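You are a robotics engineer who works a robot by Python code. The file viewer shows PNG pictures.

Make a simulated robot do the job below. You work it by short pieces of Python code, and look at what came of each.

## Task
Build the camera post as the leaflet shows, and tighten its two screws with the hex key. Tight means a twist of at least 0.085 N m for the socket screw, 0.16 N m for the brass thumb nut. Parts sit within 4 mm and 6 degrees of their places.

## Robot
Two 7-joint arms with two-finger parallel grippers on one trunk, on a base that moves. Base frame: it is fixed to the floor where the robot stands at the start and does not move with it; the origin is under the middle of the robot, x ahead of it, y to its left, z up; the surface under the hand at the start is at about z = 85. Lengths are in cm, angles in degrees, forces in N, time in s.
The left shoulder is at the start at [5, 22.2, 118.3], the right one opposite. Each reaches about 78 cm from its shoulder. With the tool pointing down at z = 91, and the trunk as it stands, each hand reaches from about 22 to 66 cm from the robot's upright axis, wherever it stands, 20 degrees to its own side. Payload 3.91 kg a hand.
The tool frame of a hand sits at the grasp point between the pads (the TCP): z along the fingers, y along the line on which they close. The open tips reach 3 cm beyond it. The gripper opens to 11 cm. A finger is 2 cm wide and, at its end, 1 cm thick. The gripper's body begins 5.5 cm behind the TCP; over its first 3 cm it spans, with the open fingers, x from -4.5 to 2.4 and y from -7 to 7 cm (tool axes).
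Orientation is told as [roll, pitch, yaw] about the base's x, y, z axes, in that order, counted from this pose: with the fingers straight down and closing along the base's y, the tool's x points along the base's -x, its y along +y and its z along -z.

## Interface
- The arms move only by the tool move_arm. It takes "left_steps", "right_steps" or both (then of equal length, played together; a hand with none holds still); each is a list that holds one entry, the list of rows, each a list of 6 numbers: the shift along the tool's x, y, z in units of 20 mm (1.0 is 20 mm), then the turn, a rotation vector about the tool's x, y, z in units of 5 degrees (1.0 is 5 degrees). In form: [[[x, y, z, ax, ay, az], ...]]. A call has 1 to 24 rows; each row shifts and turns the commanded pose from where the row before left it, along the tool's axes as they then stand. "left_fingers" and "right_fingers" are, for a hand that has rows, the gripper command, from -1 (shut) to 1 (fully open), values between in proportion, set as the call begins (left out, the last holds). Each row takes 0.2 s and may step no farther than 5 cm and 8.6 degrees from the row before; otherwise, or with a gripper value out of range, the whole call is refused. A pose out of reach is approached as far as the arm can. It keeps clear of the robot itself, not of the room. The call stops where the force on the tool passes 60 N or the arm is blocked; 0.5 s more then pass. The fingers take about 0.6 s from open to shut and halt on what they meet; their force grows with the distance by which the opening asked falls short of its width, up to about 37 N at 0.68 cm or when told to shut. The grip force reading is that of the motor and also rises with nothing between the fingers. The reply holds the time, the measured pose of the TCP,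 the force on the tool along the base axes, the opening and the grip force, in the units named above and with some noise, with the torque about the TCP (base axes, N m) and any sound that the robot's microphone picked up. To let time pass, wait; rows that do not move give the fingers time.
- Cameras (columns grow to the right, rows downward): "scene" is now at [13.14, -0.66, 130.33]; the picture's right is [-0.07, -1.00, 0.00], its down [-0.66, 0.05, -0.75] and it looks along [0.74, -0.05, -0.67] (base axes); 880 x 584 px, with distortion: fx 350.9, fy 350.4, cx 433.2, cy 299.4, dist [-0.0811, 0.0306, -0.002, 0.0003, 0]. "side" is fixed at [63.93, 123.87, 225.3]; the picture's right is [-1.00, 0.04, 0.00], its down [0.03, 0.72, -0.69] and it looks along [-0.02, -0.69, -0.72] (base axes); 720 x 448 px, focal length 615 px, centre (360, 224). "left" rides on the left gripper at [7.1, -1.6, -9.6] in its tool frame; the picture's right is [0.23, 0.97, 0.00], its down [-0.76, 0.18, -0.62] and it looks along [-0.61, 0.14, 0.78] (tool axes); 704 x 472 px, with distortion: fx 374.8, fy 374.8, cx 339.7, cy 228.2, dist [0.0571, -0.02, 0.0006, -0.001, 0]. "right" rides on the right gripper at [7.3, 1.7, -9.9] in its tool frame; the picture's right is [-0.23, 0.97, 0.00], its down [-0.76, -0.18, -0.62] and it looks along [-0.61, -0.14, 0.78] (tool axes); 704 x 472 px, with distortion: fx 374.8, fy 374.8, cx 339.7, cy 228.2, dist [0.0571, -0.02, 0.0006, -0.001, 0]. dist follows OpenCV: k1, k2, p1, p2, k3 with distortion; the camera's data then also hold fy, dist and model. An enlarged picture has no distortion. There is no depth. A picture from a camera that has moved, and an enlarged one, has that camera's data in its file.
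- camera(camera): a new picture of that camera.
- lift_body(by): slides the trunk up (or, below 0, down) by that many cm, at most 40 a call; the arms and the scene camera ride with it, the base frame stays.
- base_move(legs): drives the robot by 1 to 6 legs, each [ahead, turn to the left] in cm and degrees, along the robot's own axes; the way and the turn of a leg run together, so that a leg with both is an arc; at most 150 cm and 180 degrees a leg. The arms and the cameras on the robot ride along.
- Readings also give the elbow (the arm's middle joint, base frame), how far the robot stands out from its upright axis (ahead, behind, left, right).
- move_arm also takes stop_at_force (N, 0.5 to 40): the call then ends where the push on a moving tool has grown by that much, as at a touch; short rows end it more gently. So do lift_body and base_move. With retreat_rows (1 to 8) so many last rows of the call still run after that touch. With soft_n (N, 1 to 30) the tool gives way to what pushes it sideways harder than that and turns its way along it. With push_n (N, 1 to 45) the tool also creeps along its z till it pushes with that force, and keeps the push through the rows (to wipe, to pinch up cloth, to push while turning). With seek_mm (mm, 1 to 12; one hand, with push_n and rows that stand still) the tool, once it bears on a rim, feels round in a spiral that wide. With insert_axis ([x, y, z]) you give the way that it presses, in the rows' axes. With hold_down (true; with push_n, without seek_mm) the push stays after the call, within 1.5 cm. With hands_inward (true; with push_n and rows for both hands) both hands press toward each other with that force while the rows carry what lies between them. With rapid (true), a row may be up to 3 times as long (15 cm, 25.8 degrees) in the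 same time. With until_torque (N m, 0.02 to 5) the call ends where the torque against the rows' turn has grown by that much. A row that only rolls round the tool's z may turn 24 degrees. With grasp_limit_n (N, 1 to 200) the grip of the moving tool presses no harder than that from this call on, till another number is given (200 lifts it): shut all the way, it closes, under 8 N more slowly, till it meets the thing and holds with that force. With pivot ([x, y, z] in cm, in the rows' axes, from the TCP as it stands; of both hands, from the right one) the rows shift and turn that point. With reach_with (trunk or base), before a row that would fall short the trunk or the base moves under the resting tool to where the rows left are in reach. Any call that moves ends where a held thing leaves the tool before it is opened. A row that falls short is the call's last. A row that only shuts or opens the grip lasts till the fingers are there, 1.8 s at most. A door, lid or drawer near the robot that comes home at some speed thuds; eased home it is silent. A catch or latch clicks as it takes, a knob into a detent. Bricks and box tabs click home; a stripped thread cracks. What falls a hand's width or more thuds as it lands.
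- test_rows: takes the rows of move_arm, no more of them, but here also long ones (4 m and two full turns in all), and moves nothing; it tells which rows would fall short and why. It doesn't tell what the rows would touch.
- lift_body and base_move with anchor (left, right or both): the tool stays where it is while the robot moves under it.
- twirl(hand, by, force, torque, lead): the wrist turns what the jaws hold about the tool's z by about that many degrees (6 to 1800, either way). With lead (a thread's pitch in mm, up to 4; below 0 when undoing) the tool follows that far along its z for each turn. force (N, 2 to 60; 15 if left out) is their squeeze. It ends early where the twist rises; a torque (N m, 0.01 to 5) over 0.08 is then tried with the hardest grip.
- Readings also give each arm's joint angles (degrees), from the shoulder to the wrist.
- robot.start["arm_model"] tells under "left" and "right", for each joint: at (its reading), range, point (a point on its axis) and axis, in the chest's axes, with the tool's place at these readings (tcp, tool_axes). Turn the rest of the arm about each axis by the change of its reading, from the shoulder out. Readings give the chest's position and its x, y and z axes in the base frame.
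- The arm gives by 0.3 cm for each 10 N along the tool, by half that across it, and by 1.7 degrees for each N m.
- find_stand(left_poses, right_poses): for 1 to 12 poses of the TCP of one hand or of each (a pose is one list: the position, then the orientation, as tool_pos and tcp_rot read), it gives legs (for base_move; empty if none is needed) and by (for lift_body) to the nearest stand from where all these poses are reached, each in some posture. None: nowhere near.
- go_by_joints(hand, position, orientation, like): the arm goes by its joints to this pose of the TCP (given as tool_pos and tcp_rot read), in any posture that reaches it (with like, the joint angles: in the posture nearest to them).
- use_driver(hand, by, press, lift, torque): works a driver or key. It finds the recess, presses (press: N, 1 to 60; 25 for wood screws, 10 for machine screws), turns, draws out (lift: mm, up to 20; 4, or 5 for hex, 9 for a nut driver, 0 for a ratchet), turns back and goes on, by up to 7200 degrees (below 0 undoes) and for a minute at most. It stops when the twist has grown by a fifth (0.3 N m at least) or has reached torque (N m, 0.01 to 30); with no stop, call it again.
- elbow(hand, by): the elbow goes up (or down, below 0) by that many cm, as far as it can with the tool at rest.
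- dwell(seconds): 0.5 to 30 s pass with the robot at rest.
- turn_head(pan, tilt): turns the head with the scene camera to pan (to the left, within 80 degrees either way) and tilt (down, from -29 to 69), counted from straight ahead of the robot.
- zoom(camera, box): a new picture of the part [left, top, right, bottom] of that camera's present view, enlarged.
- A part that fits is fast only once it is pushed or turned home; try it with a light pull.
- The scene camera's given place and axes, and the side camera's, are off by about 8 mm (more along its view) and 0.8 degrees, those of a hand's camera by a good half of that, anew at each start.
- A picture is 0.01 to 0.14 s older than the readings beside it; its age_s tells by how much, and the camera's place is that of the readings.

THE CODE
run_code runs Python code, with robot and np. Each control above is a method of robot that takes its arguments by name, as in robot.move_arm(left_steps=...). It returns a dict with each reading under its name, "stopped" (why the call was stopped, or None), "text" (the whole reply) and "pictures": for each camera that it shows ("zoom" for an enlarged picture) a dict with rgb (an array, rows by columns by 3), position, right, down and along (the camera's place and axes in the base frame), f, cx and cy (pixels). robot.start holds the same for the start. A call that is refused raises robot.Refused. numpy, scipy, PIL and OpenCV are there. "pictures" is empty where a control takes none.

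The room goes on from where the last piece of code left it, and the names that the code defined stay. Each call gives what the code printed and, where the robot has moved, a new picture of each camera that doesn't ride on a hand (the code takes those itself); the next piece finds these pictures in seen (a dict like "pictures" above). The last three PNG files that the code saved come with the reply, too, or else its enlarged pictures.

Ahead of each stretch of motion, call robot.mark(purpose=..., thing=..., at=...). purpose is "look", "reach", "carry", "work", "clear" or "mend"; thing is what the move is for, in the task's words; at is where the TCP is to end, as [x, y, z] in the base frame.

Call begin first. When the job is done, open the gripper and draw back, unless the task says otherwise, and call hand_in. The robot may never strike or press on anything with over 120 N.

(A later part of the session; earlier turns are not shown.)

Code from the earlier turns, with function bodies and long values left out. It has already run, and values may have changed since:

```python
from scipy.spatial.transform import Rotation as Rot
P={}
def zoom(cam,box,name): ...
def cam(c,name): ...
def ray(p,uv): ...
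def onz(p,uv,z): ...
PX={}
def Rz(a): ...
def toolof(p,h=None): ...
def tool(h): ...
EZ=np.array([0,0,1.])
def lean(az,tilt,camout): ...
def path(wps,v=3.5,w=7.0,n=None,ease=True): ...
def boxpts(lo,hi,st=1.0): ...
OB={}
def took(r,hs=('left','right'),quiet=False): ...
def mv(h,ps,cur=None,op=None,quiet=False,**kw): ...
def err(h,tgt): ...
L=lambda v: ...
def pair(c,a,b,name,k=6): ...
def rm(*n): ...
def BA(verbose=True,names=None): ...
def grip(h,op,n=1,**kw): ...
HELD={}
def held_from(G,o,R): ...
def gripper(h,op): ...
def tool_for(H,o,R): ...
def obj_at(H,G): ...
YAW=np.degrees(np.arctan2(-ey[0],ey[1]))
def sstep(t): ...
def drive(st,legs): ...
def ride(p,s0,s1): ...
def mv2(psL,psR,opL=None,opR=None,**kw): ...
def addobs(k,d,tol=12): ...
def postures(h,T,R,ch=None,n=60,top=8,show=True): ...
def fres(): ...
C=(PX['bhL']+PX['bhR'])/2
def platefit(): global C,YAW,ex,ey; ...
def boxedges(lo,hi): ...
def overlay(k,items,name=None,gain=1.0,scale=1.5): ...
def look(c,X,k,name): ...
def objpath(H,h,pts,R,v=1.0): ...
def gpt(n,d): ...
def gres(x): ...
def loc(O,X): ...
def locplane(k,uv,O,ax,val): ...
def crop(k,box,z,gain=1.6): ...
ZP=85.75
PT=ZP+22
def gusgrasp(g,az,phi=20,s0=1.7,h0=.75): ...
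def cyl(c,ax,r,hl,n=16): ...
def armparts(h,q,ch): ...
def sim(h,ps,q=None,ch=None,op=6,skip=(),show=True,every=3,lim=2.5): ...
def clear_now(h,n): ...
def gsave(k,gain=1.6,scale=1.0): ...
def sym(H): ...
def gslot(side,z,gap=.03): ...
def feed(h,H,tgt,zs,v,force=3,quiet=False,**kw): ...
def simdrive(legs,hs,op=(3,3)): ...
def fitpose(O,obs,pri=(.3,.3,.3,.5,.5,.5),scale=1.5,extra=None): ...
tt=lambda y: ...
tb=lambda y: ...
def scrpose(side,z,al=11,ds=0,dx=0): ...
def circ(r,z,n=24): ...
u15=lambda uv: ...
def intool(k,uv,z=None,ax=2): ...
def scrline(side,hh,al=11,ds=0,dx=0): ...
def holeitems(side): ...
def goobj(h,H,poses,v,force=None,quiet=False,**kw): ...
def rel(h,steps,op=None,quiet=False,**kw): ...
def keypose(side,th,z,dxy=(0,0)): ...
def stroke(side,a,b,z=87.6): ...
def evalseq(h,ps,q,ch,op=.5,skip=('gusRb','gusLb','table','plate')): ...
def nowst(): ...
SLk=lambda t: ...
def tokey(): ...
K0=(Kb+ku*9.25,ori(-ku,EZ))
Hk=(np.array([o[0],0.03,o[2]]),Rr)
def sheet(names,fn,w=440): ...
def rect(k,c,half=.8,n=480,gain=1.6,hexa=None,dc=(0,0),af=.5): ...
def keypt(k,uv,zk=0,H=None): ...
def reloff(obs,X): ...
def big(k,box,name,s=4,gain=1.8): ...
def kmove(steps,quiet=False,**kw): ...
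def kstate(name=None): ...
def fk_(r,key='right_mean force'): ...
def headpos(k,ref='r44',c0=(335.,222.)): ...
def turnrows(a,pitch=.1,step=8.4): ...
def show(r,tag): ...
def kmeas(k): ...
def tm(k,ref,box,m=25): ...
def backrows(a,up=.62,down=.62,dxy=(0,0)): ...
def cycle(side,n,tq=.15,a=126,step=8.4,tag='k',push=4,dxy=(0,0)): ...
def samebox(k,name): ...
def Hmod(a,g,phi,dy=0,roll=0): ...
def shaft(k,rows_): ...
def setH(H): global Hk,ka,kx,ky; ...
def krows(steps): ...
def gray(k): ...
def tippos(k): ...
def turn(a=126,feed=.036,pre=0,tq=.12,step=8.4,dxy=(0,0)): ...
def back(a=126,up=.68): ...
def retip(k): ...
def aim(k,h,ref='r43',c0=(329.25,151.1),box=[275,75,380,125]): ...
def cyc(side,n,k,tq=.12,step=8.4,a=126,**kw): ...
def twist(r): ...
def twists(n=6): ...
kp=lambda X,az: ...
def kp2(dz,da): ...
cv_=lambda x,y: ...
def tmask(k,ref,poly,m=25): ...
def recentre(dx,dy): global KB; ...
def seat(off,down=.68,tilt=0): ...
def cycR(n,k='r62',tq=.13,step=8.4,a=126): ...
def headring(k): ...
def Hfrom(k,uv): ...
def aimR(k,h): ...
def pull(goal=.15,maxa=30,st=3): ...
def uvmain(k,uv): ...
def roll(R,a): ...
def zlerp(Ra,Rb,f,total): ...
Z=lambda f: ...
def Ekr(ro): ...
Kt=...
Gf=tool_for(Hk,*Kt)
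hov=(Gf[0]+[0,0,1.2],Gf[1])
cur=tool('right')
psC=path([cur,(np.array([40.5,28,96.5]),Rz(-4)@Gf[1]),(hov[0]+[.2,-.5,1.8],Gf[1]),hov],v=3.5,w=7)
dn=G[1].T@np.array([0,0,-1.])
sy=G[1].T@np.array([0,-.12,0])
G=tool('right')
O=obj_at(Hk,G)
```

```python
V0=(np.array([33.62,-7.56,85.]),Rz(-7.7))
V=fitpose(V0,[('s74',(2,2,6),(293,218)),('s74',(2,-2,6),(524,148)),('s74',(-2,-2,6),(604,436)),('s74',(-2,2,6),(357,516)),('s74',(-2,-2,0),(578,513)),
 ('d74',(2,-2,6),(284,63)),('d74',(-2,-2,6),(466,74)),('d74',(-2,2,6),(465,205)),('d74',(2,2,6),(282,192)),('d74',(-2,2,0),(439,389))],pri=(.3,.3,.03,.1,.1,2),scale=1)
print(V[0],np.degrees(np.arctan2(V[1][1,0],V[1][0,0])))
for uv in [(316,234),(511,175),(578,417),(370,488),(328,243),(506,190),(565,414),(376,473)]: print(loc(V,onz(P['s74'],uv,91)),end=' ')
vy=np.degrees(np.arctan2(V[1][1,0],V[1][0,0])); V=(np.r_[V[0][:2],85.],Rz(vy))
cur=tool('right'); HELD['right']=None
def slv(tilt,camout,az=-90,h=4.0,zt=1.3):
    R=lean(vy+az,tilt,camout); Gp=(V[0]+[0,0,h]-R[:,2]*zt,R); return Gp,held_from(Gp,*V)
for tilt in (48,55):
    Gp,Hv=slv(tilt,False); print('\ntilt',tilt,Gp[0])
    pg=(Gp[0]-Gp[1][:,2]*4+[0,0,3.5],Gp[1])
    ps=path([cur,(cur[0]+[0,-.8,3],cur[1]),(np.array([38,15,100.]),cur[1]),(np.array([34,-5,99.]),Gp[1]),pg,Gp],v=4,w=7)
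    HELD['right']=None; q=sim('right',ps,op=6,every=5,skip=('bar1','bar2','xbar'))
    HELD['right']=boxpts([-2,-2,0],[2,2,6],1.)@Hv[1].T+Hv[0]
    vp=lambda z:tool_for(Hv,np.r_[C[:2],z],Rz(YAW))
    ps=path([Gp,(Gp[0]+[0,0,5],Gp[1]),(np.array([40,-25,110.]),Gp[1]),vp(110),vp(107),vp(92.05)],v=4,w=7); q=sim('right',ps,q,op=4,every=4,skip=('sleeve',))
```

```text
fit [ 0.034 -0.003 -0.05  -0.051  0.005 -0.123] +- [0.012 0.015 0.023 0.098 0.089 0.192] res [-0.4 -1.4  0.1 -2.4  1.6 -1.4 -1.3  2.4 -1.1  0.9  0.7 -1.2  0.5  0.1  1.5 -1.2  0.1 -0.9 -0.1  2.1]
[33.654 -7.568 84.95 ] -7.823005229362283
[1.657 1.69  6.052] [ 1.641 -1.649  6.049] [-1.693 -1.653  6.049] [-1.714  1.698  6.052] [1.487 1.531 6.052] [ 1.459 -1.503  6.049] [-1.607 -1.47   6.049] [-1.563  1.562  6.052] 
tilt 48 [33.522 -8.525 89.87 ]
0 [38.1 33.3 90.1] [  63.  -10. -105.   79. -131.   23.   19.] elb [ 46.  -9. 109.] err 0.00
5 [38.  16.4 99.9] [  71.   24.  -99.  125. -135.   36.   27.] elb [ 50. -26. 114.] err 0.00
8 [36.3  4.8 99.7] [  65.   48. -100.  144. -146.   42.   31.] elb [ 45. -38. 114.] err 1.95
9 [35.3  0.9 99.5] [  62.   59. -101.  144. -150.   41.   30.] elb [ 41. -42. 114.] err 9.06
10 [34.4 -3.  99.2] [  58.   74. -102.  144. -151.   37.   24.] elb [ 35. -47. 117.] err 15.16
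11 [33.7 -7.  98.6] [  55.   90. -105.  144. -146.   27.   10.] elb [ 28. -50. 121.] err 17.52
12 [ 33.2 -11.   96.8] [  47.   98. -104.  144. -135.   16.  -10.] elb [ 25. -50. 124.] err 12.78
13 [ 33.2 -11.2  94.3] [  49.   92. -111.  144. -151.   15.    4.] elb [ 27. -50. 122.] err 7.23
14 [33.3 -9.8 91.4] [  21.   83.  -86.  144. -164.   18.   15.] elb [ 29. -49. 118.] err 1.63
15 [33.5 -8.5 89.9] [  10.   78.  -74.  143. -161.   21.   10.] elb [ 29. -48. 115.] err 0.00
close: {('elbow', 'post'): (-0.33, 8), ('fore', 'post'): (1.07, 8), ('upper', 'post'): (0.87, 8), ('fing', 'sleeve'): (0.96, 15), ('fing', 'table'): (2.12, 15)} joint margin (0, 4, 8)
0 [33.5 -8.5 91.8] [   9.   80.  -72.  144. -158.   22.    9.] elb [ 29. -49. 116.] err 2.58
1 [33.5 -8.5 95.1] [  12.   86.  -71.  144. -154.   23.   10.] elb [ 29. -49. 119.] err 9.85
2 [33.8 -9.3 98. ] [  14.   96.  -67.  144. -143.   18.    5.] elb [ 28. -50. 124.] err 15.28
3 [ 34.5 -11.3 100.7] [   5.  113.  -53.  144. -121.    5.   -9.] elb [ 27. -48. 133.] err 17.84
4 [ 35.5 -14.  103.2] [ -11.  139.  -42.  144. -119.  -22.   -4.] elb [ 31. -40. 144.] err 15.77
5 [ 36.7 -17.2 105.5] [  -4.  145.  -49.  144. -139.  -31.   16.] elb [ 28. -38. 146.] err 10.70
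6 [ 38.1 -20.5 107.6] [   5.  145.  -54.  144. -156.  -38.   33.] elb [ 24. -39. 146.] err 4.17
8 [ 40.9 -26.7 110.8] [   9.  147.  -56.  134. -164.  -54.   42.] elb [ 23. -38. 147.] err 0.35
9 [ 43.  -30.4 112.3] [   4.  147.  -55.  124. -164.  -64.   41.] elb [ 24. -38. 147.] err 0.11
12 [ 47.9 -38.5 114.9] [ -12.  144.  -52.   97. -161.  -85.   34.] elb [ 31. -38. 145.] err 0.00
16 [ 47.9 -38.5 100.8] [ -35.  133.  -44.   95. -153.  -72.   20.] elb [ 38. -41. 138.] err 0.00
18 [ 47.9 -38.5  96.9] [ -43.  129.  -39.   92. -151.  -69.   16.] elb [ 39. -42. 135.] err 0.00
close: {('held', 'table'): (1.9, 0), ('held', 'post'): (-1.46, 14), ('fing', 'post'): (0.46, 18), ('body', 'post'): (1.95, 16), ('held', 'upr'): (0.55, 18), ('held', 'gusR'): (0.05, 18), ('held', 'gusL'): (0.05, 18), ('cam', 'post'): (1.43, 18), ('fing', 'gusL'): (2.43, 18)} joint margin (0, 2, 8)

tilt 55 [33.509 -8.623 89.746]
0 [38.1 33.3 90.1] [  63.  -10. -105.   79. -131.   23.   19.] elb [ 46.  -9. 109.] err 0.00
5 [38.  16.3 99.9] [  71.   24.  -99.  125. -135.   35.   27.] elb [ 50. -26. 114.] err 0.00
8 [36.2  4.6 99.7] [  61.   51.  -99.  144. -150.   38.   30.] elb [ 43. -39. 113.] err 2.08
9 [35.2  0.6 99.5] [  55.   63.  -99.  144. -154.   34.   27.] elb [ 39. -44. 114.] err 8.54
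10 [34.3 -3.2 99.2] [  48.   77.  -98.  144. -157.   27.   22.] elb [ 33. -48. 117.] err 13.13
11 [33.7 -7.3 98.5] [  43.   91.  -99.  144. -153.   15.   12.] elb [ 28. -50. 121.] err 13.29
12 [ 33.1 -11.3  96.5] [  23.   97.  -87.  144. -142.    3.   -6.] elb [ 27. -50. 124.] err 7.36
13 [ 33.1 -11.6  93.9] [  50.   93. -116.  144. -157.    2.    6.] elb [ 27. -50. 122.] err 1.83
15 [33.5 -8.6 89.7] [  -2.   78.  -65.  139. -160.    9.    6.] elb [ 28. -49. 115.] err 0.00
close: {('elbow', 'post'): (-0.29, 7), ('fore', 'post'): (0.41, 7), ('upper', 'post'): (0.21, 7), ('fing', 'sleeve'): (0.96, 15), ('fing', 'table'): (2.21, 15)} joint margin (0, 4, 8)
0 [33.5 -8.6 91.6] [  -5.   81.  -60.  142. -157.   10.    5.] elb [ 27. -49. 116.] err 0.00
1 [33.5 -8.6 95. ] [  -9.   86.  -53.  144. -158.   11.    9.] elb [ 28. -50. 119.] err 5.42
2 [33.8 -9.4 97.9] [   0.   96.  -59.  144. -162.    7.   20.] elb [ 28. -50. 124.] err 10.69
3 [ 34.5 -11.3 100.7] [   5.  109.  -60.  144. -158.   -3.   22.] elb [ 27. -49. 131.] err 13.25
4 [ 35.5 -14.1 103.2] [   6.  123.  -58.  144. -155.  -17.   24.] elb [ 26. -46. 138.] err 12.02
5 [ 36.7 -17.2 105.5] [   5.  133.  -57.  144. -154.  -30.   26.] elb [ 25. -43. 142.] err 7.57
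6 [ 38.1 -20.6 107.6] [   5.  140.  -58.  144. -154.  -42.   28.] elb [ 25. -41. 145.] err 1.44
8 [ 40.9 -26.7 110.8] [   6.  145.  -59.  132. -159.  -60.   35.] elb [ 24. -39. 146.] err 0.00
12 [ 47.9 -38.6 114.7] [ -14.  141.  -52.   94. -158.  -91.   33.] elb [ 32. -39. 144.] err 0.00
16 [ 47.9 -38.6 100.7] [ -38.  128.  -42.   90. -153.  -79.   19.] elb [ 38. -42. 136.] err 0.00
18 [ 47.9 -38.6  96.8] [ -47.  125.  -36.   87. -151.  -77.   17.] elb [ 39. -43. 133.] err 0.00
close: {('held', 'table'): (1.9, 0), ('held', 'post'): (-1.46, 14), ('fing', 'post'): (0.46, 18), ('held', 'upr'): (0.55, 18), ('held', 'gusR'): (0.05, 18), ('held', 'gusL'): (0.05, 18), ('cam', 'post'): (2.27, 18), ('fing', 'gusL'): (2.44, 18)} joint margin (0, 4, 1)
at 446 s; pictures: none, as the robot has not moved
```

```python
for tilt,co,tot in ((45,True,180),(45,True,-180),(48,False,0)):
    Gp,Hv=slv(tilt,co,az=0); print('\ntilt',tilt,co,Gp[0])
    pg=(Gp[0]-Gp[1][:,2]*4+[0,0,3.5],Gp[1]); Z=lambda f:zlerp(cur[1],Gp[1],f,tot)[0]; print('roll',zlerp(cur[1],Gp[1],1,tot)[1])
    ps=path([cur,(cur[0]+[0,-.8,3],cur[1]),(np.array([41,22,100.]),Z(.3)),(np.array([42,6,103.]),Z(.65)),(np.array([39,-6,99.]),Z(.95)),pg,Gp],v=4,w=8)
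    HELD['right']=None; q=sim('right',ps,op=6,every=4,skip=('bar1','bar2','xbar'),lim=4)
    HELD['right']=boxpts([-2,-2,0],[2,2,6],1.)@Hv[1].T+Hv[0]
    vp=lambda z:tool_for(Hv,np.r_[C[:2],z],Rz(YAW-90))
    ps=path([Gp,(Gp[0]+[0,0,4],Gp[1]),(np.array([42,-16,105.]),Rz(-25)@Gp[1]),(np.array([47,-30,114.]),Rz(-65)@Gp[1]),vp(110),vp(107),vp(92.05)],v=4,w=7); q=sim('right',ps,q,op=4,every=4,skip=('sleeve',))
```

```text
tilt 45 True [34.564 -7.693 89.919]
roll 127.45358336868141
0 [38.1 33.3 90.1] [  63.  -10. -105.   79. -131.   23.   19.] elb [ 46.  -9. 109.] err 0.00
4 [40.1 25.9 98.2] [  74.    4.  -97.   96. -100.   37.   25.] elb [ 50. -15. 115.] err 0.00
8 [ 41.5  16.2 101.6] [ 79.  18. -92. 106. -78.  51.  37.] elb [ 51. -23. 117.] err 0.00
12 [ 42.    5.9 103. ] [ 82.  33. -92. 111. -61.  65.  50.] elb [ 50. -30. 119.] err 0.00
16 [ 40.2  -3.2 100.6] [  85.   42. -100.  116.  -57.   74.   69.] elb [ 48. -35. 120.] err 0.00
20 [35.1 -7.9 91.3] [  76.   44. -112.  117.  -67.   69.   79.] elb [ 47. -36. 117.] err 0.00
21 [34.6 -7.7 89.9] [  74.   43. -113.  116.  -68.   67.   79.] elb [ 47. -36. 116.] err 0.00
close: {('fing', 'table'): (2.09, 21), ('fing', 'sleeve'): (0.88, 20), ('fore', 'post'): (2.67, 21), ('upper', 'post'): (2.91, 21), ('elbow', 'post'): (1.87, 21)} joint margin (13, 2, 0)
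0 [34.6 -7.7 92. ] [  77.   45. -112.  119.  -67.   68.   80.] elb [ 47. -36. 117.] err 0.00
4 [ 41.2 -14.8 103.9] [  92.   71. -104.  123.  -50.   81.   84.] elb [ 38. -46. 123.] err 0.00
8 [ 45.5 -23.8 111.5] [102.  92. -97. 117. -43.  92.  94.] elb [ 28. -50. 123.] err 0.00
12 [ 47.8 -37.5 114.8] [105. 106. -90.  99. -46. 102.  98.] elb [ 21. -50. 121.] err 0.00
16 [ 47.9 -38.4 101.3] [  99.  107. -111.   97.  -49.   82.   81.] elb [ 20. -50. 121.] err 0.00
18 [ 47.9 -38.4  97. ] [  98.  104. -119.   94.  -47.   76.   74.] elb [ 22. -50. 121.] err 0.00
close: {('held', 'table'): (2.07, 0), ('held', 'post'): (-1.46, 14), ('fing', 'post'): (0.46, 18), ('body', 'post'): (1.61, 16), ('block', 'post'): (0.69, 17), ('held', 'upr'): (0.55, 18), ('held', 'gusR'): (0.05, 18), ('held', 'gusL'): (0.05, 18), ('fing', 'gusL'): (2.45, 18)} joint margin (13, 6, 12)

tilt 45 True [34.564 -7.693 89.919]
roll -232.5464166313186
0 [38.1 33.2 90.2] [  63.  -10. -105.   79. -131.   23.   19.] elb [ 46.  -9. 109.] err 0.00
4 [39.  28.7 96.4] [  90.   -7. -119.   92. -107.    8.   -6.] elb [ 50. -10. 122.] err 0.00
8 [40.7 23.7 99.4] [ 116.  -13. -138.   98. -121.  -17.   -2.] elb [ 47.  -8. 134.] err 0.00
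12 [ 41.4  18.1 101.2] [ 119.   -4. -139.  103. -145.  -24.  -14.] elb [ 48. -12. 136.] err 0.00
16 [ 41.8  11.8 102.5] [ 123.    3. -143.  107. -157.  -35.  -38.] elb [ 47. -16. 138.] err 0.00
20 [ 42.    5.7 103. ] [ 128.    6. -147.  111. -164.  -42.  -66.] elb [ 46. -18. 140.] err 1.30
21 [ 41.9   4.4 102.9] [ 128.    7. -147.  112. -164.  -45.  -75.] elb [ 46. -19. 140.] err 2.94
22 [ 41.8   3.  102.7] [ 128.    8. -147.  112. -164.  -47.  -84.] elb [ 46. -19. 140.] err 4.58
23 [ 41.6   1.7 102.5] [ 128.    8. -147.  113. -164.  -49.  -93.] elb [ 46. -20. 140.] err 6.23
24 [ 41.3   0.4 102.1] [ 129.    9. -147.  113. -164.  -51. -101.] elb [ 46. -20. 140.] err 7.89
25 [ 40.9  -0.9 101.6] [ 129.    9. -147.  114. -164.  -52. -110.] elb [ 46. -20. 140.] err 9.55
26 [ 40.5  -2.2 101.1] [ 129.    8. -147.  115. -164.  -53. -119.] elb [ 46. -20. 140.] err 11.21
27 [ 40.   -3.5 100.4] [ 129.    8. -147.  117. -164.  -53. -128.] elb [ 46. -19. 140.] err 12.87
28 [39.5 -4.9 99.7] [ 130.    7. -147.  118. -164.  -52. -137.] elb [ 46. -19. 140.] err 14.52
29 [38.9 -6.2 98.8] [ 130.    7. -147.  120. -164.  -51. -146.] elb [ 46. -19. 141.] err 16.19
30 [37.8 -7.9 97.1] [ 128.    6. -147.  122. -164.  -49. -157.] elb [ 46. -18. 140.] err 18.30
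31 [36.4 -8.1 94.4] [ 124.    4. -147.  123. -164.  -45. -162.] elb [ 47. -17. 138.] err 18.90
32 [35.2 -7.9 91.5] [ 118.    3. -147.  122. -164.  -40. -163.] elb [ 49. -16. 135.] err 19.35
33 [34.6 -7.7 89.9] [ 115.    3. -147.  121. -164.  -38. -164.] elb [ 49. -16. 134.] err 19.54
close: {('fing', 'table'): (2.09, 33), ('fing', 'sleeve'): (0.89, 32)} joint margin (0, 3, 19)
0 [34.6 -7.7 92. ] [ 119.    3. -147.  123. -164.  -39. -163.] elb [ 49. -16. 136.] err 18.42
1 [34.8 -7.9 95.5] [ 125.    6. -147.  127. -164.  -41. -160.] elb [ 47. -18. 139.] err 17.06
2 [36.5 -9.5 98.6] [ 133.   14. -147.  131. -164.  -45. -156.] elb [ 45. -23. 142.] err 19.17
3 [ 38.9 -12.  101.5] [ 142.   25. -147.  132. -164.  -54. -149.] elb [ 42. -29. 144.] err 23.85
4 [ 41.2 -14.8 103.9] [ 150.   51. -147.  126. -164.  -74. -127.] elb [ 37. -41. 139.] err 32.90
5 [ 42.6 -17.1 106. ] [ 148.   72. -147.  113. -164.  -92. -115.] elb [ 34. -47. 131.] err 37.85
6 [ 43.7 -19.2 108. ] [ 149.   83. -147.  106. -164. -100. -108.] elb [ 31. -49. 126.] err 38.70
7 [ 44.6 -21.4 109.8] [ 150.   90. -147.  100. -164. -105. -103.] elb [ 29. -50. 123.] err 38.29
8 [ 45.5 -23.8 111.5] [ -18.  147.  -26.  116. -164.  -72. -149.] elb [ 34. -36. 146.] err 4.40
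9 [ 46.2 -26.3 112.8] [ -15.  147.  -31.  114. -164.  -74. -147.] elb [ 33. -36. 146.] err 3.48
10 [ 46.8 -29.  113.8] [ -12.  147.  -37.  111. -164.  -76. -146.] elb [ 32. -36. 146.] err 2.53
11 [ 47.4 -32.9 114.4] [ -11.  147.  -43.  106. -164.  -79. -145.] elb [ 31. -37. 146.] err 1.29
12 [ 47.8 -37.5 114.8] [ -12.  146.  -50.   99. -163.  -83. -146.] elb [ 31. -37. 146.] err 0.00
16 [ 47.9 -38.4 101.3] [ -32.  134.  -45.   97. -155.  -69. -159.] elb [ 37. -41. 139.] err 0.00
18 [ 47.9 -38.4  97. ] [ -40.  129.  -40.   94. -154.  -65. -161.] elb [ 39. -42. 136.] err 0.00
close: {('held', 'table'): (2.07, 0), ('held', 'post'): (-1.46, 14), ('fing', 'post'): (0.46, 18), ('body', 'post'): (1.61, 16), ('block', 'post'): (0.69, 17), ('held', 'upr'): (0.55, 18), ('held', 'gusR'): (0.05, 18), ('held', 'gusL'): (0.05, 18), ('fing', 'gusL'): (2.45, 18)} joint margin (0, 2, 8)

tilt 48 False [34.611 -7.699 89.87 ]
roll -51.04753471141979
0 [38.1 33.3 90.1] [  63.  -10. -105.   78. -131.   23.   19.] elb [ 46.  -9. 109.] err 0.00
4 [ 41.   21.8 100.1] [  87.    9. -106.  100.  -73.   31.  -33.] elb [ 52. -18. 121.] err 0.00
8 [ 42.    6.3 103. ] [ 85.  32. -97. 110. -56.  62. -70.] elb [ 50. -30. 120.] err 0.00
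12 [38.1 -7.7 97.3] [  78.   47. -102.  116.  -58.   79. -100.] elb [ 46. -37. 118.] err 0.00
15 [34.6 -7.7 89.9] [  69.   44. -108.  114.  -67.   71. -103.] elb [ 46. -36. 114.] err 0.00
close: {('fing', 'table'): (2.12, 15), ('fing', 'sleeve'): (0.88, 14), ('fore', 'post'): (1.07, 15), ('upper', 'post'): (1.22, 15), ('elbow', 'post'): (0.15, 15)} joint margin (13, 2, 0)
0 [34.6 -7.7 91.9] [  71.   45. -107.  117.  -66.   73. -101.] elb [ 46. -36. 115.] err 0.00
4 [ 41.2 -14.8 103.9] [ 85.  71. -97. 121. -49.  83. -96.] elb [ 38. -46. 122.] err 0.00
8 [ 45.5 -23.7 111.5] [ 94.  92. -91. 115. -41.  92. -88.] elb [ 28. -50. 123.] err 0.00
12 [ 47.8 -37.5 114.8] [ 96. 106. -86.  98. -42. 100. -85.] elb [ 21. -50. 122.] err 0.00
16 [ 47.9 -38.5 101.2] [  90.  106. -107.   95.  -43.   81. -104.] elb [ 21. -50. 122.] err 0.00
18 [ 47.9 -38.5  96.9] [  89.  103. -115.   92.  -40.   75. -111.] elb [ 22. -50. 122.] err 0.00
close: {('fore', 'post'): (1.9, 0), ('upper', 'post'): (2.19, 0), ('elbow', 'post'): (1.22, 0), ('held', 'table'): (2.07, 0), ('held', 'post'): (-1.46, 14), ('fing', 'post'): (0.46, 18), ('body', 'post'): (1.95, 16), ('held', 'upr'): (0.55, 18), ('held', 'gusR'): (0.05, 18), ('held', 'gusL'): (0.05, 18), ('cam', 'post'): (1.43, 18), ('fing', 'gusL'): (2.43, 18)} joint margin (15, 6, 12)
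at 446 s; pictures: none, as the robot has not moved
```

```python
HELD['right']=None
Gp,Hv=slv(50,False,az=0); pg=(Gp[0]-Gp[1][:,2]*3+[0,0,6],Gp[1])
G=tool('right'); upv=G[1].T@EZ
robot.mark(purpose='clear',thing='hex key',at=L(G[0]+[0,0,3]))
r=rel('right',[[0,0,0],[0,0,0],upv*.8,upv*2.2],op=1.3)
look('side',K0[0]+K0[1][:,2]*5,9,'d75')
cur=tool('right'); Z=lambda f:zlerp(cur[1],Gp[1],f,0)[0]
ps=path([cur,(np.array([41,22,100.5]),Z(.3)),(np.array([41.5,6,103.]),Z(.7)),(np.array([38.5,-5,100.5]),Z(.98)),pg],v=4,w=8)
q=sim('right',ps,op=6.5,every=4,skip=('bar1','bar2','xbar'),lim=6)
```

```text
right pos [38.19, 33.79, 90.94] F [0.1, 0.0, -0.6] M [0.02, 0.01, -0.02] open 1.24 grip 0.1 q [63.3, -10.6, -104.3, 78.6, -130.3, 23.9, 19.1] elb [45.97, -8.88, 109.46]
t 448.4 stopped None chest [13.1, 0.41, 122.84] {"right joints allow a turn about the tool's z of": [120.0, -250.0], 'stops so far': 1}
0 [38.5 32.6 92.5] [  69.   -9. -106.   82. -123.   23.   15.] elb [ 47.  -9. 112.] err 0.00
4 [ 41.1  20.6 100.9] [  86.   11. -103.  101.  -70.   35.  -38.] elb [ 52. -19. 120.] err 0.00
8 [ 41.5   5.5 103. ] [ 83.  32. -95. 108. -54.  67. -75.] elb [ 50. -30. 119.] err 0.00
12 [37.4 -7.2 98.7] [ 77.  47. -99. 117. -56.  81. -99.] elb [ 46. -37. 118.] err 0.00
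13 [36.9 -8.  97.8] [  76.   48. -100.  118.  -57.   81. -100.] elb [ 46. -37. 117.] err 0.00
close: {('fing', 'table'): (4.91, 0), ('upper', 'post'): (4.33, 13), ('elbow', 'post'): (3.67, 13), ('fore', 'post'): (4.03, 13), ('fing', 'sleeve'): (4.25, 13)} joint margin (14, 2, 0)
at 448 s; pictures: scene, side, d75.png
```

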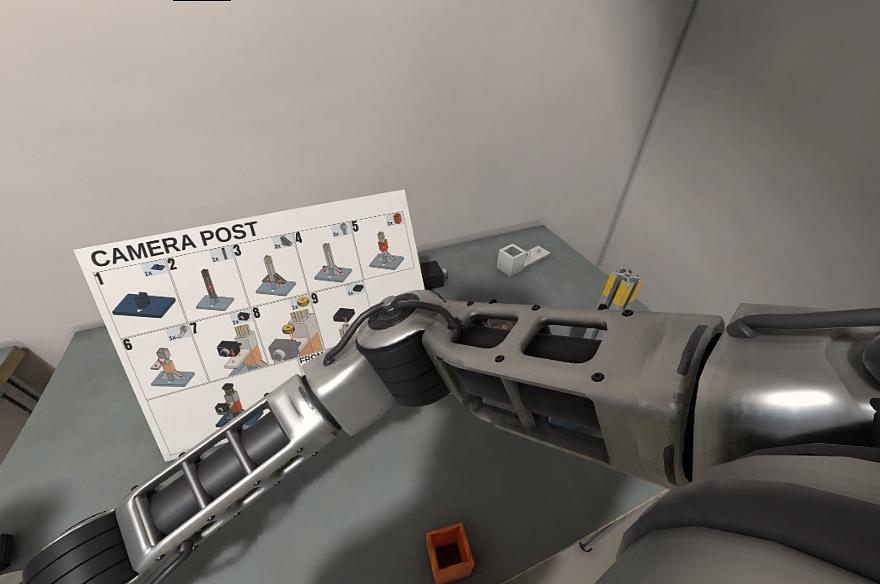

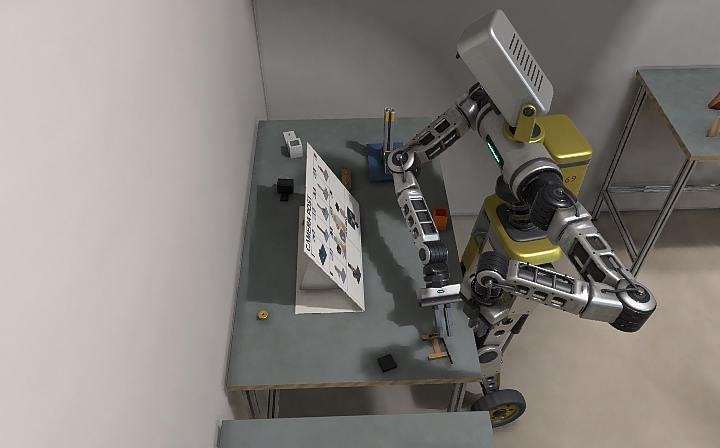

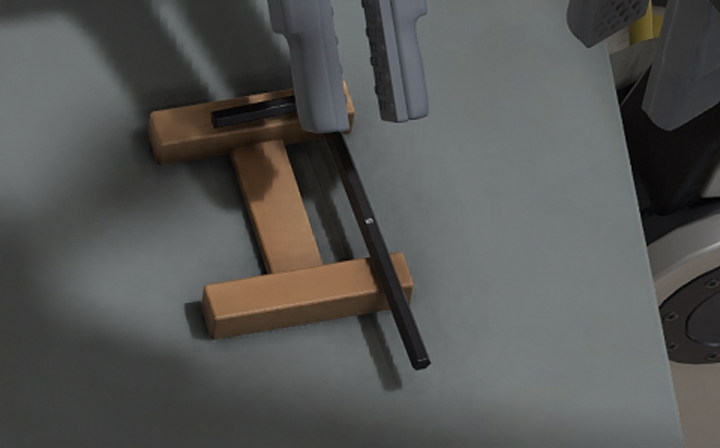

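```python
pg=(Gp[0]-Gp[1][:,2]*3+[0,0,8],Gp[1])
ps=path([cur,(np.array([41,22,101]),Z(.3)),(np.array([41.5,6,104.]),Z(.72)),pg],v=4,w=8)
q=sim('right',ps,op=6.5,every=4,skip=('bar1','bar2','xbar'),lim=6)
robot.mark(purpose='reach',thing='orange sleeve',at=L(Gp[0]))
r=mv('right',ps,cur,op=6.5); print(clear_now('right','post'))
if r['right_elbow'][2]<125: r=took(robot.elbow(hand='right',by=float(round(127-r['right_elbow'][2]))),['right'])
cur=tool('right'); q=sim('right',path([cur,Gp],v=2.5),op=6.5,every=2,lim=8,skip=('table',))
cam('right','r76'); overlay('r76',[(V,boxedges([-2,-2,0],[2,2,6]),(0,255,0))],gain=1.4)
```

```text
0 [38.5 32.7 92.5] [  69.   -9. -106.   82. -123.   23.   15.] elb [ 47.  -9. 112.] err 0.00
4 [ 41.1  21.  101.3] [  86.   11. -102.  101.  -71.   35.  -37.] elb [ 52. -19. 120.] err 0.00
8 [ 41.5   6.1 104. ] [ 84.  30. -93. 108. -53.  68. -74.] elb [ 50. -29. 120.] err 0.00
12 [ 37.5  -6.9 100.4] [ 78.  47. -97. 118. -54.  82. -96.] elb [ 46. -37. 118.] err 0.00
13 [36.9 -8.  99.8] [ 77.  49. -98. 119. -55.  83. -98.] elb [ 46. -38. 118.] err 0.00
close: {('fing', 'table'): (4.93, 0), ('elbow', 'post'): (4.5, 13), ('fore', 'post'): (4.82, 13), ('upper', 'post'): (5.03, 13)} joint margin (14, 2, 0)
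right pos [36.99, -8.11, 99.74] F [0.2, -0.9, -0.4] M [0.05, -0.02, -0.01] open 6.55 grip 0.2 q [75.6, 49.3, -95.6, 119.5, -56.3, 83.7, -97.5] elb [45.61, -38.19, 117.46]
t 451.7 stopped None chest [13.1, 0.42, 122.82] {"right joints allow a turn about the tool's z of": [300.0, -80.0], 'stops so far': 1}
4.018333513762954
right pos [36.97, -8.06, 99.76] F [0.5, 0.2, 1.2] M [-0.01, 0.0, -0.01] open 6.55 grip 0.0 q [103.1, 41.2, -128.5, 119.4, -40.6, 67.4, -112.1] elb [48.17, -34.73, 126.67]
t 452.9 stopped None chest [13.08, 0.43, 122.86] {'stops so far': 1}
0 [36.6 -8.1 98.6] [ 101.   41. -129.  119.  -42.   66. -112.] elb [ 48. -34. 126.] err 0.00
2 [35.7 -7.9 94.3] [  94.   39. -129.  116.  -47.   62. -113.] elb [ 49. -33. 123.] err 0.00
4 [34.8 -7.7 90.6] [  87.   37. -130.  113.  -51.   59. -114.] elb [ 49. -33. 120.] err 0.00
5 [34.6 -7.7 89.8] [  86.   37. -129.  112.  -52.   59. -114.] elb [ 49. -32. 120.] err 0.00
close: {('fing', 'sleeve'): (1.22, 3), ('drum', 'strut'): (7.91, 1), ('body', 'sleeve'): (4.01, 5), ('block', 'sleeve'): (5.49, 5), ('fore', 'post'): (6.82, 5), ('upper', 'post'): (7.29, 5), ('elbow', 'post'): (6.67, 5)} joint margin (17, 3, 3)
at 453 s; pictures: scene, side, r76_o.png
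```

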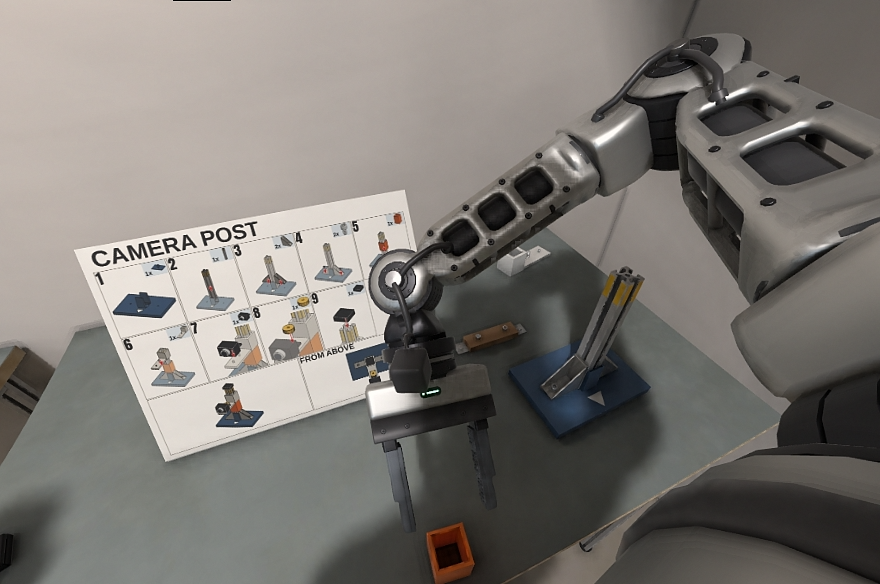

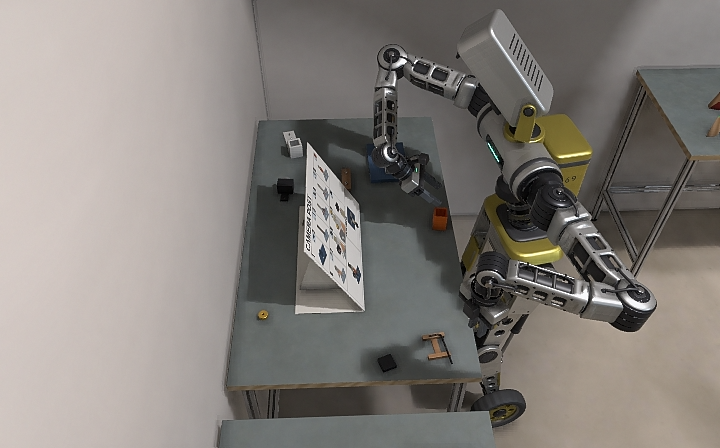

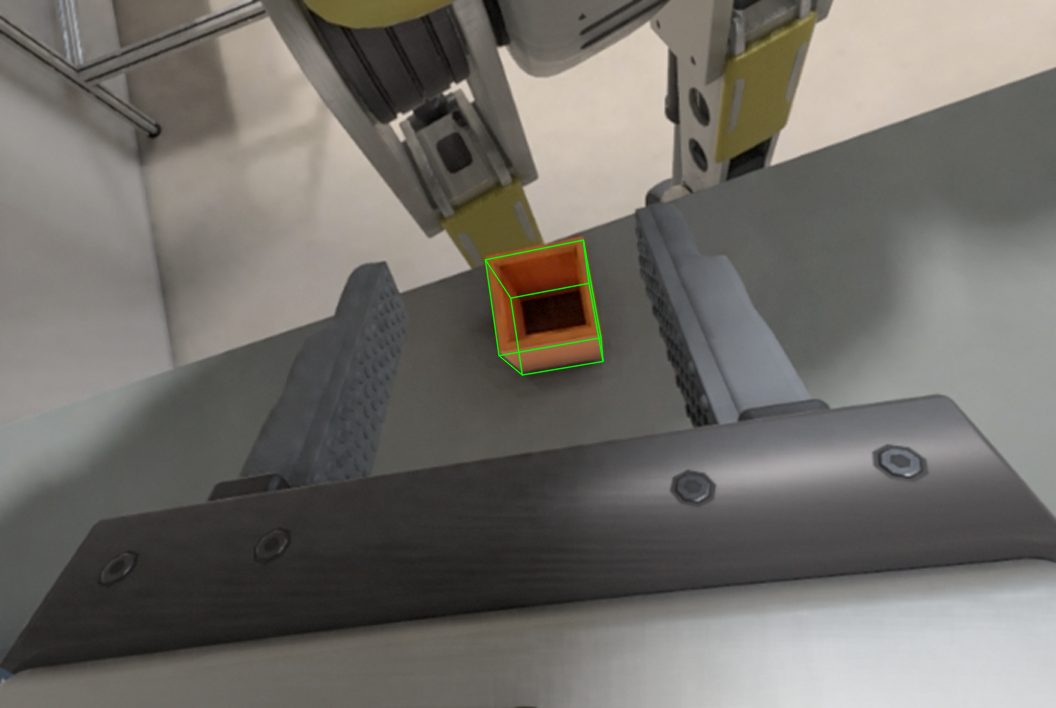

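```python
r=mv('right',path([cur,Gp],v=2.5),cur); print(err('right',Gp),clear_now('right','post'))
r=grip('right',0,2)
zoom('right',[190,60,490,290],'r77'); G=toolof(P['r77']); overlay('r77',[(V,boxedges([-2,-2,0],[2,2,6]),(0,255,0))],gain=1.4)
```

```text
right pos [34.55, -7.64, 89.93] F [-0.8, -1.0, -0.8] M [0.02, 0.03, 0.0] open 6.55 grip 0.0 q [86.0, 37.7, -127.8, 113.8, -52.3, 60.2, -112.0] elb [48.98, -32.97, 118.98]
t 454.6 stopped None chest [13.21, 0.54, 121.95] {"right joints allow a turn about the tool's z of": [300.0, -70.0], 'stops so far': 1}
(array([-0.12,  0.16,  0.17]), array([0.07, 0.08, 0.12])) 5.987056645168874
right pos [34.55, -7.64, 89.92] F [0.5, -0.4, 0.2] M [-0.01, 0.03, -0.01] open 3.95 grip 37.1 q [86.0, 37.7, -127.8, 113.8, -52.4, 60.1, -112.0] elb [48.98, -32.97, 118.98]
t 455.3 stopped None chest [13.21, 0.53, 121.95] {'left_mean force': [0.04, 0.05, -0.15], 'right_mean force': [-0.05, 0.05, 0.15], "right joints allow a turn about the tool's z of": [300.0, -70.0], 'stops so far': 1}
at 455 s; pictures: scene, side, r77_o.png
```

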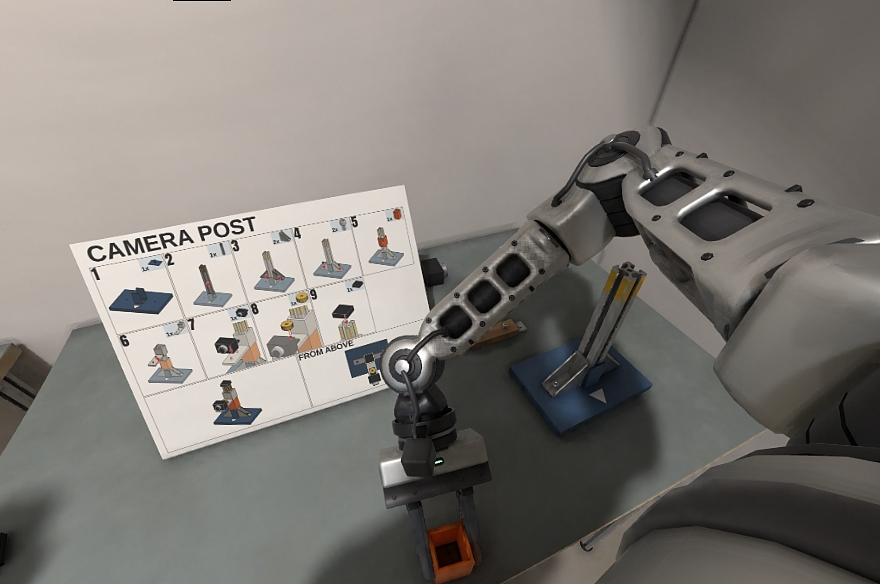

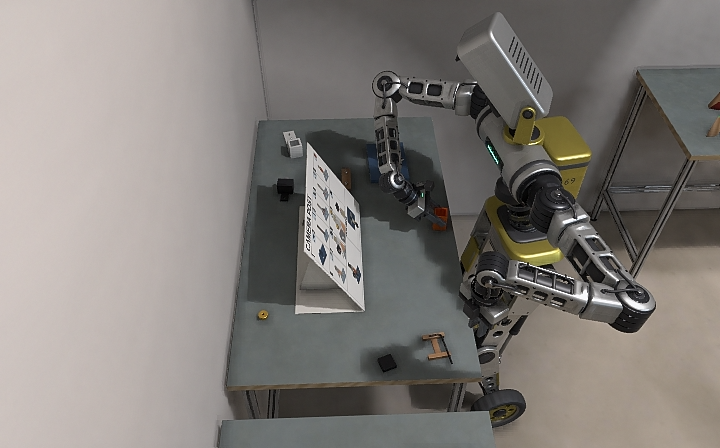

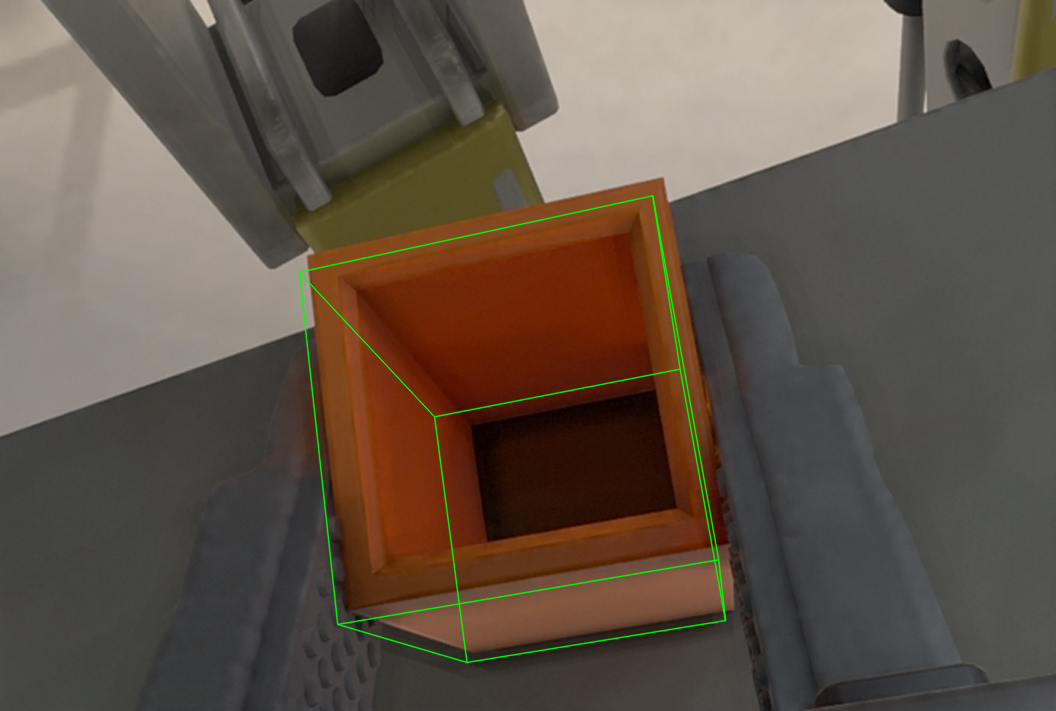

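```python
V2=fitpose(V,[('r77',(-2,-2,6),(308,256)),('r77',(-2,2,6),(663,178)),('r77',(2,2,6),(727,546)),('r77',(2,-2,6),(346,608)),('r77',(2,2,0),(734,610))],pri=(.3,.3,.3,.3,.3,1))
Hv=held_from(G,*V2); print(Hv)
HELD['right']=boxpts([-2,-2,0],[2,2,6],1.)@Hv[1].T+Hv[0]
vp=lambda z,d=(0,0):tool_for(Hv,np.r_[C[:2]+d,z],Rz(YAW-90))
cur=tool('right')
ps=path([cur,(cur[0]+[0,0,2.5],cur[1]),(np.array([39,-13,102.]),Rz(-18)@cur[1]),(np.array([45,-26,113.]),Rz(-55)@cur[1]),vp(110.5,(-.3,1.5)),vp(108.6)],v=4,w=7)
q=sim('right',ps,op=4,every=3,skip=('sleeve','table'),lim=6)
robot.mark(purpose='carry',thing='orange sleeve',at=L(vp(92.05)[0]))
r=mv('right',ps,cur); print(err('right',ps[-1]))
zoom('right',[190,60,490,290],'r78'); look('scene',np.r_[C[:2],109],7,'s78'); look('side',np.r_[C[:2],109.5],14,'d78')
```

```text
fit [-0.131  0.15   0.063  0.166  0.024 -0.281] +- [0.027 0.025 0.048 0.242 0.231 0.247] res [-0.1 -0.2  0.1  0.9  0.9 -1.  -0.5  0.3 -0.7  0.1]
(array([-3.142,  0.001,  3.929]), array([[-0.642, -0.003,  0.766],
       [-0.007,  1.   , -0.002],
       [-0.766, -0.006, -0.642]]))
0 [34.5 -7.5 91.9] [  89.   39. -127.  117.  -52.   61. -110.] elb [ 49. -34. 120.] err 0.00
3 [ 38.7 -12.5 101.4] [ 104.   62. -125.  124.  -44.   72. -104.] elb [ 41. -43. 125.] err 0.00
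6 [ 42.3 -19.1 108.6] [ 118.   85. -122.  122.  -40.   86.  -93.] elb [ 32. -49. 123.] err 0.00
9 [ 45.2 -26.7 113.2] [ 125.  100. -114.  114.  -40.   98.  -81.] elb [ 25. -50. 119.] err 0.00
12 [ 47.4 -35.8 115.4] [ 126.  107. -105.  101.  -44.  105.  -75.] elb [ 22. -50. 117.] err 0.00
14 [ 47.9 -38.5 113.5] [ 123.  109. -105.   96.  -46.  105.  -79.] elb [ 21. -50. 117.] err 0.00
close: {('held', 'post'): (0.85, 14), ('fing', 'post'): (3.13, 14)} joint margin (10, 6, 12)
right pos [47.79, -38.68, 113.63] F [0.7, -0.2, -0.3] M [-0.02, -0.02, 0.04] open 3.95 grip 36.5 q [122.8, 108.8, -105.0, 96.0, -46.7, 104.5, -79.3] elb [20.91, -50.21, 117.43]
t 458.9 stopped None chest [13.26, 0.36, 122.36] {"right joints allow a turn about the tool's z of": [260.0, -100.0], 'stops so far': 1}
(array([-0.22, -0.22,  0.03]), array([-0.18,  0.09, -0.06]))
at 459 s; pictures: scene, side, r78.png, s78.png, d78.png
```

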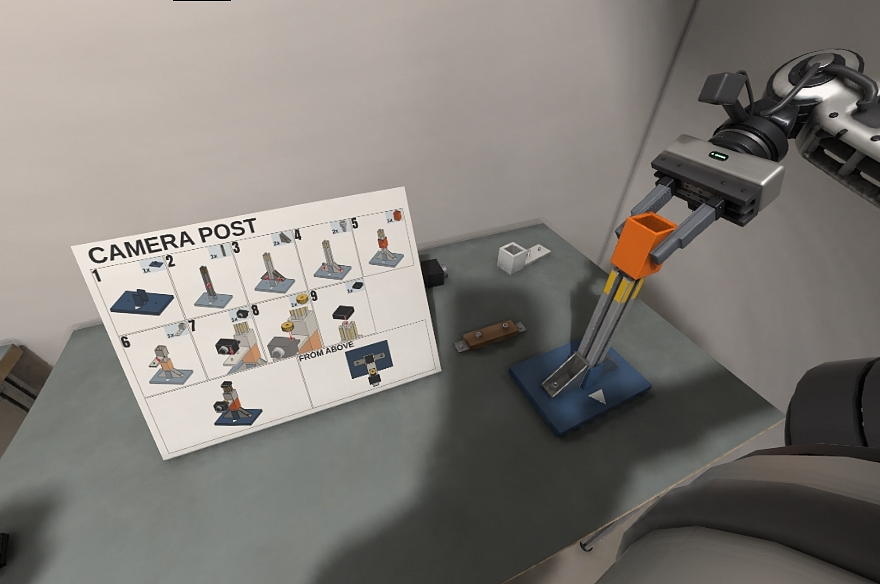

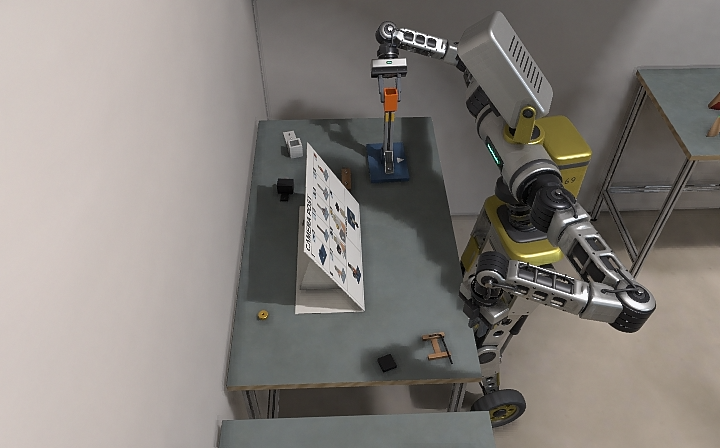

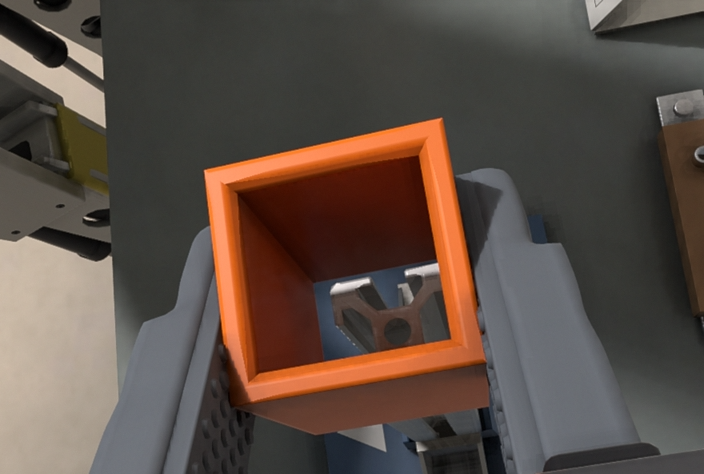

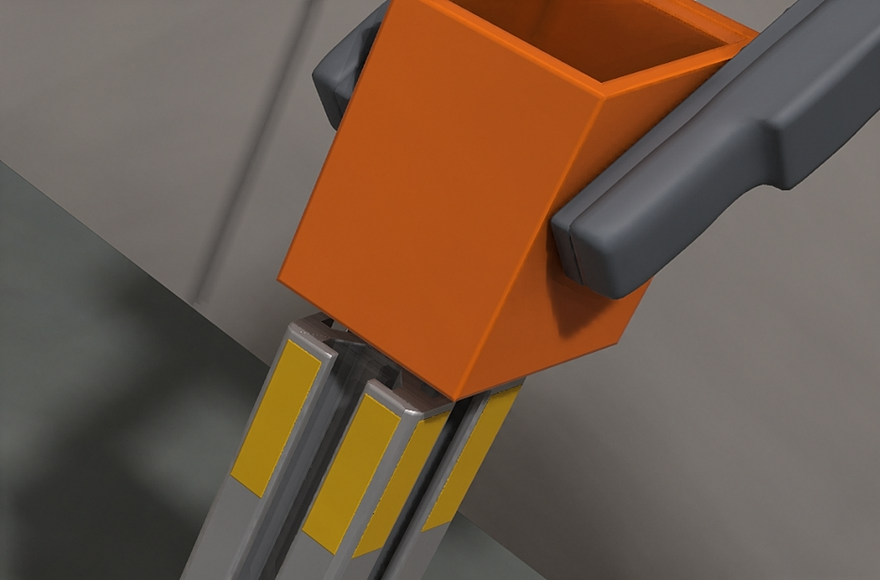

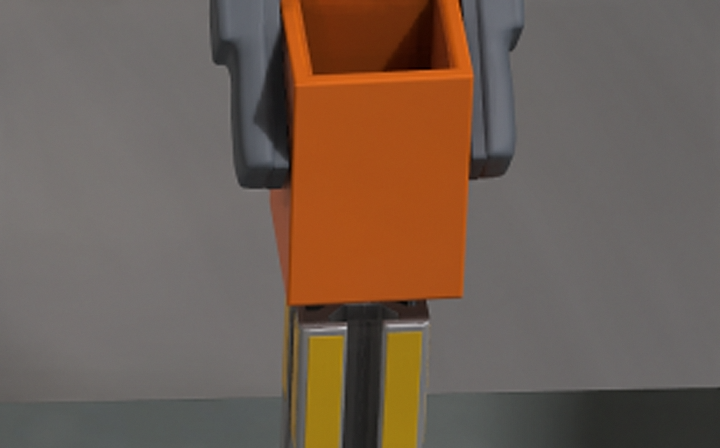

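```python
def inobj(k,uv,H,z):
    T,R=toolof(P[k]); o,d=ray(P[k],uv); o=H[1].T@(R.T@(o-T)-H[0]); d=H[1].T@R.T@d; return o+d*(z-o[2])/d[2]
G=toolof(P['r78']); O=obj_at(Hv,G); PF=(np.r_[C[:2],PT],Rz(YAW))
print([inobj('r78',uv,Hv,6).round(2) for uv in [(205,170),(442,118),(485,363),(232,405)]])
for h in (.7,.9): print('post centre in sleeve frame',inobj('r78',(397,331),Hv,-h).round(3),'world',(O[1]@inobj('r78',(397,331),Hv,-h)).round(3))
print('model',loc(PF,O[0]))
SF=(O[0],Rz(YAW))
S1=fitpose(SF,[('s78',(2,2,0),(277,279)),('s78',(-2,2,0),(455,401)),('s78',(-2,-2,0),(617,343)),('s78',(-2,2,6),(603,97)),('d78',(2,2,0),(289,305)),('d78',(-2,2,0),(463,297)),('d78',(2,2,6),(295,83)),('d78',(-2,2,6),(473,77))],scale=1)
print('sleeve by fixed cams',loc(PF,S1[0]))
overlay('s78',[((np.r_[C[:2],ZP],Rz(YAW)),boxedges([-1.5,-1.5,0],[1.5,1.5,22]),(0,255,0))],gain=1.3); overlay('d78',[((np.r_[C[:2],ZP],Rz(YAW)),boxedges([-1.5,-1.5,0],[1.5,1.5,22]),(0,255,0))],gain=1.3)
```

```text
[array([-2.01, -2.  ,  6.  ]), array([-2.02,  2.  ,  6.  ]), array([2.  , 1.99, 6.  ]), array([ 2.  , -1.97,  6.  ])]
post centre in sleeve frame [-0.227  0.172 -0.7  ] world [ 0.164  0.23  -0.701]
post centre in sleeve frame [-0.272  0.155 -0.9  ] world [ 0.144  0.274 -0.901]
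model [-0.23  -0.227  0.878]
fit [ 0.031 -0.037  0.019 -0.402  0.158  0.021] +- [0.02  0.034 0.024 0.219 0.178 0.288] res [-1.   0.4 -1.1  0.7  1.2  0.1  0.6 -0.3 -1.6  0.1  0.1 -0.2 -0.5  0.7  1.3 -1.6]
sleeve by fixed cams [-0.199 -0.265  0.897]
at 459 s; pictures: s78_o.png, d78_o.png
```

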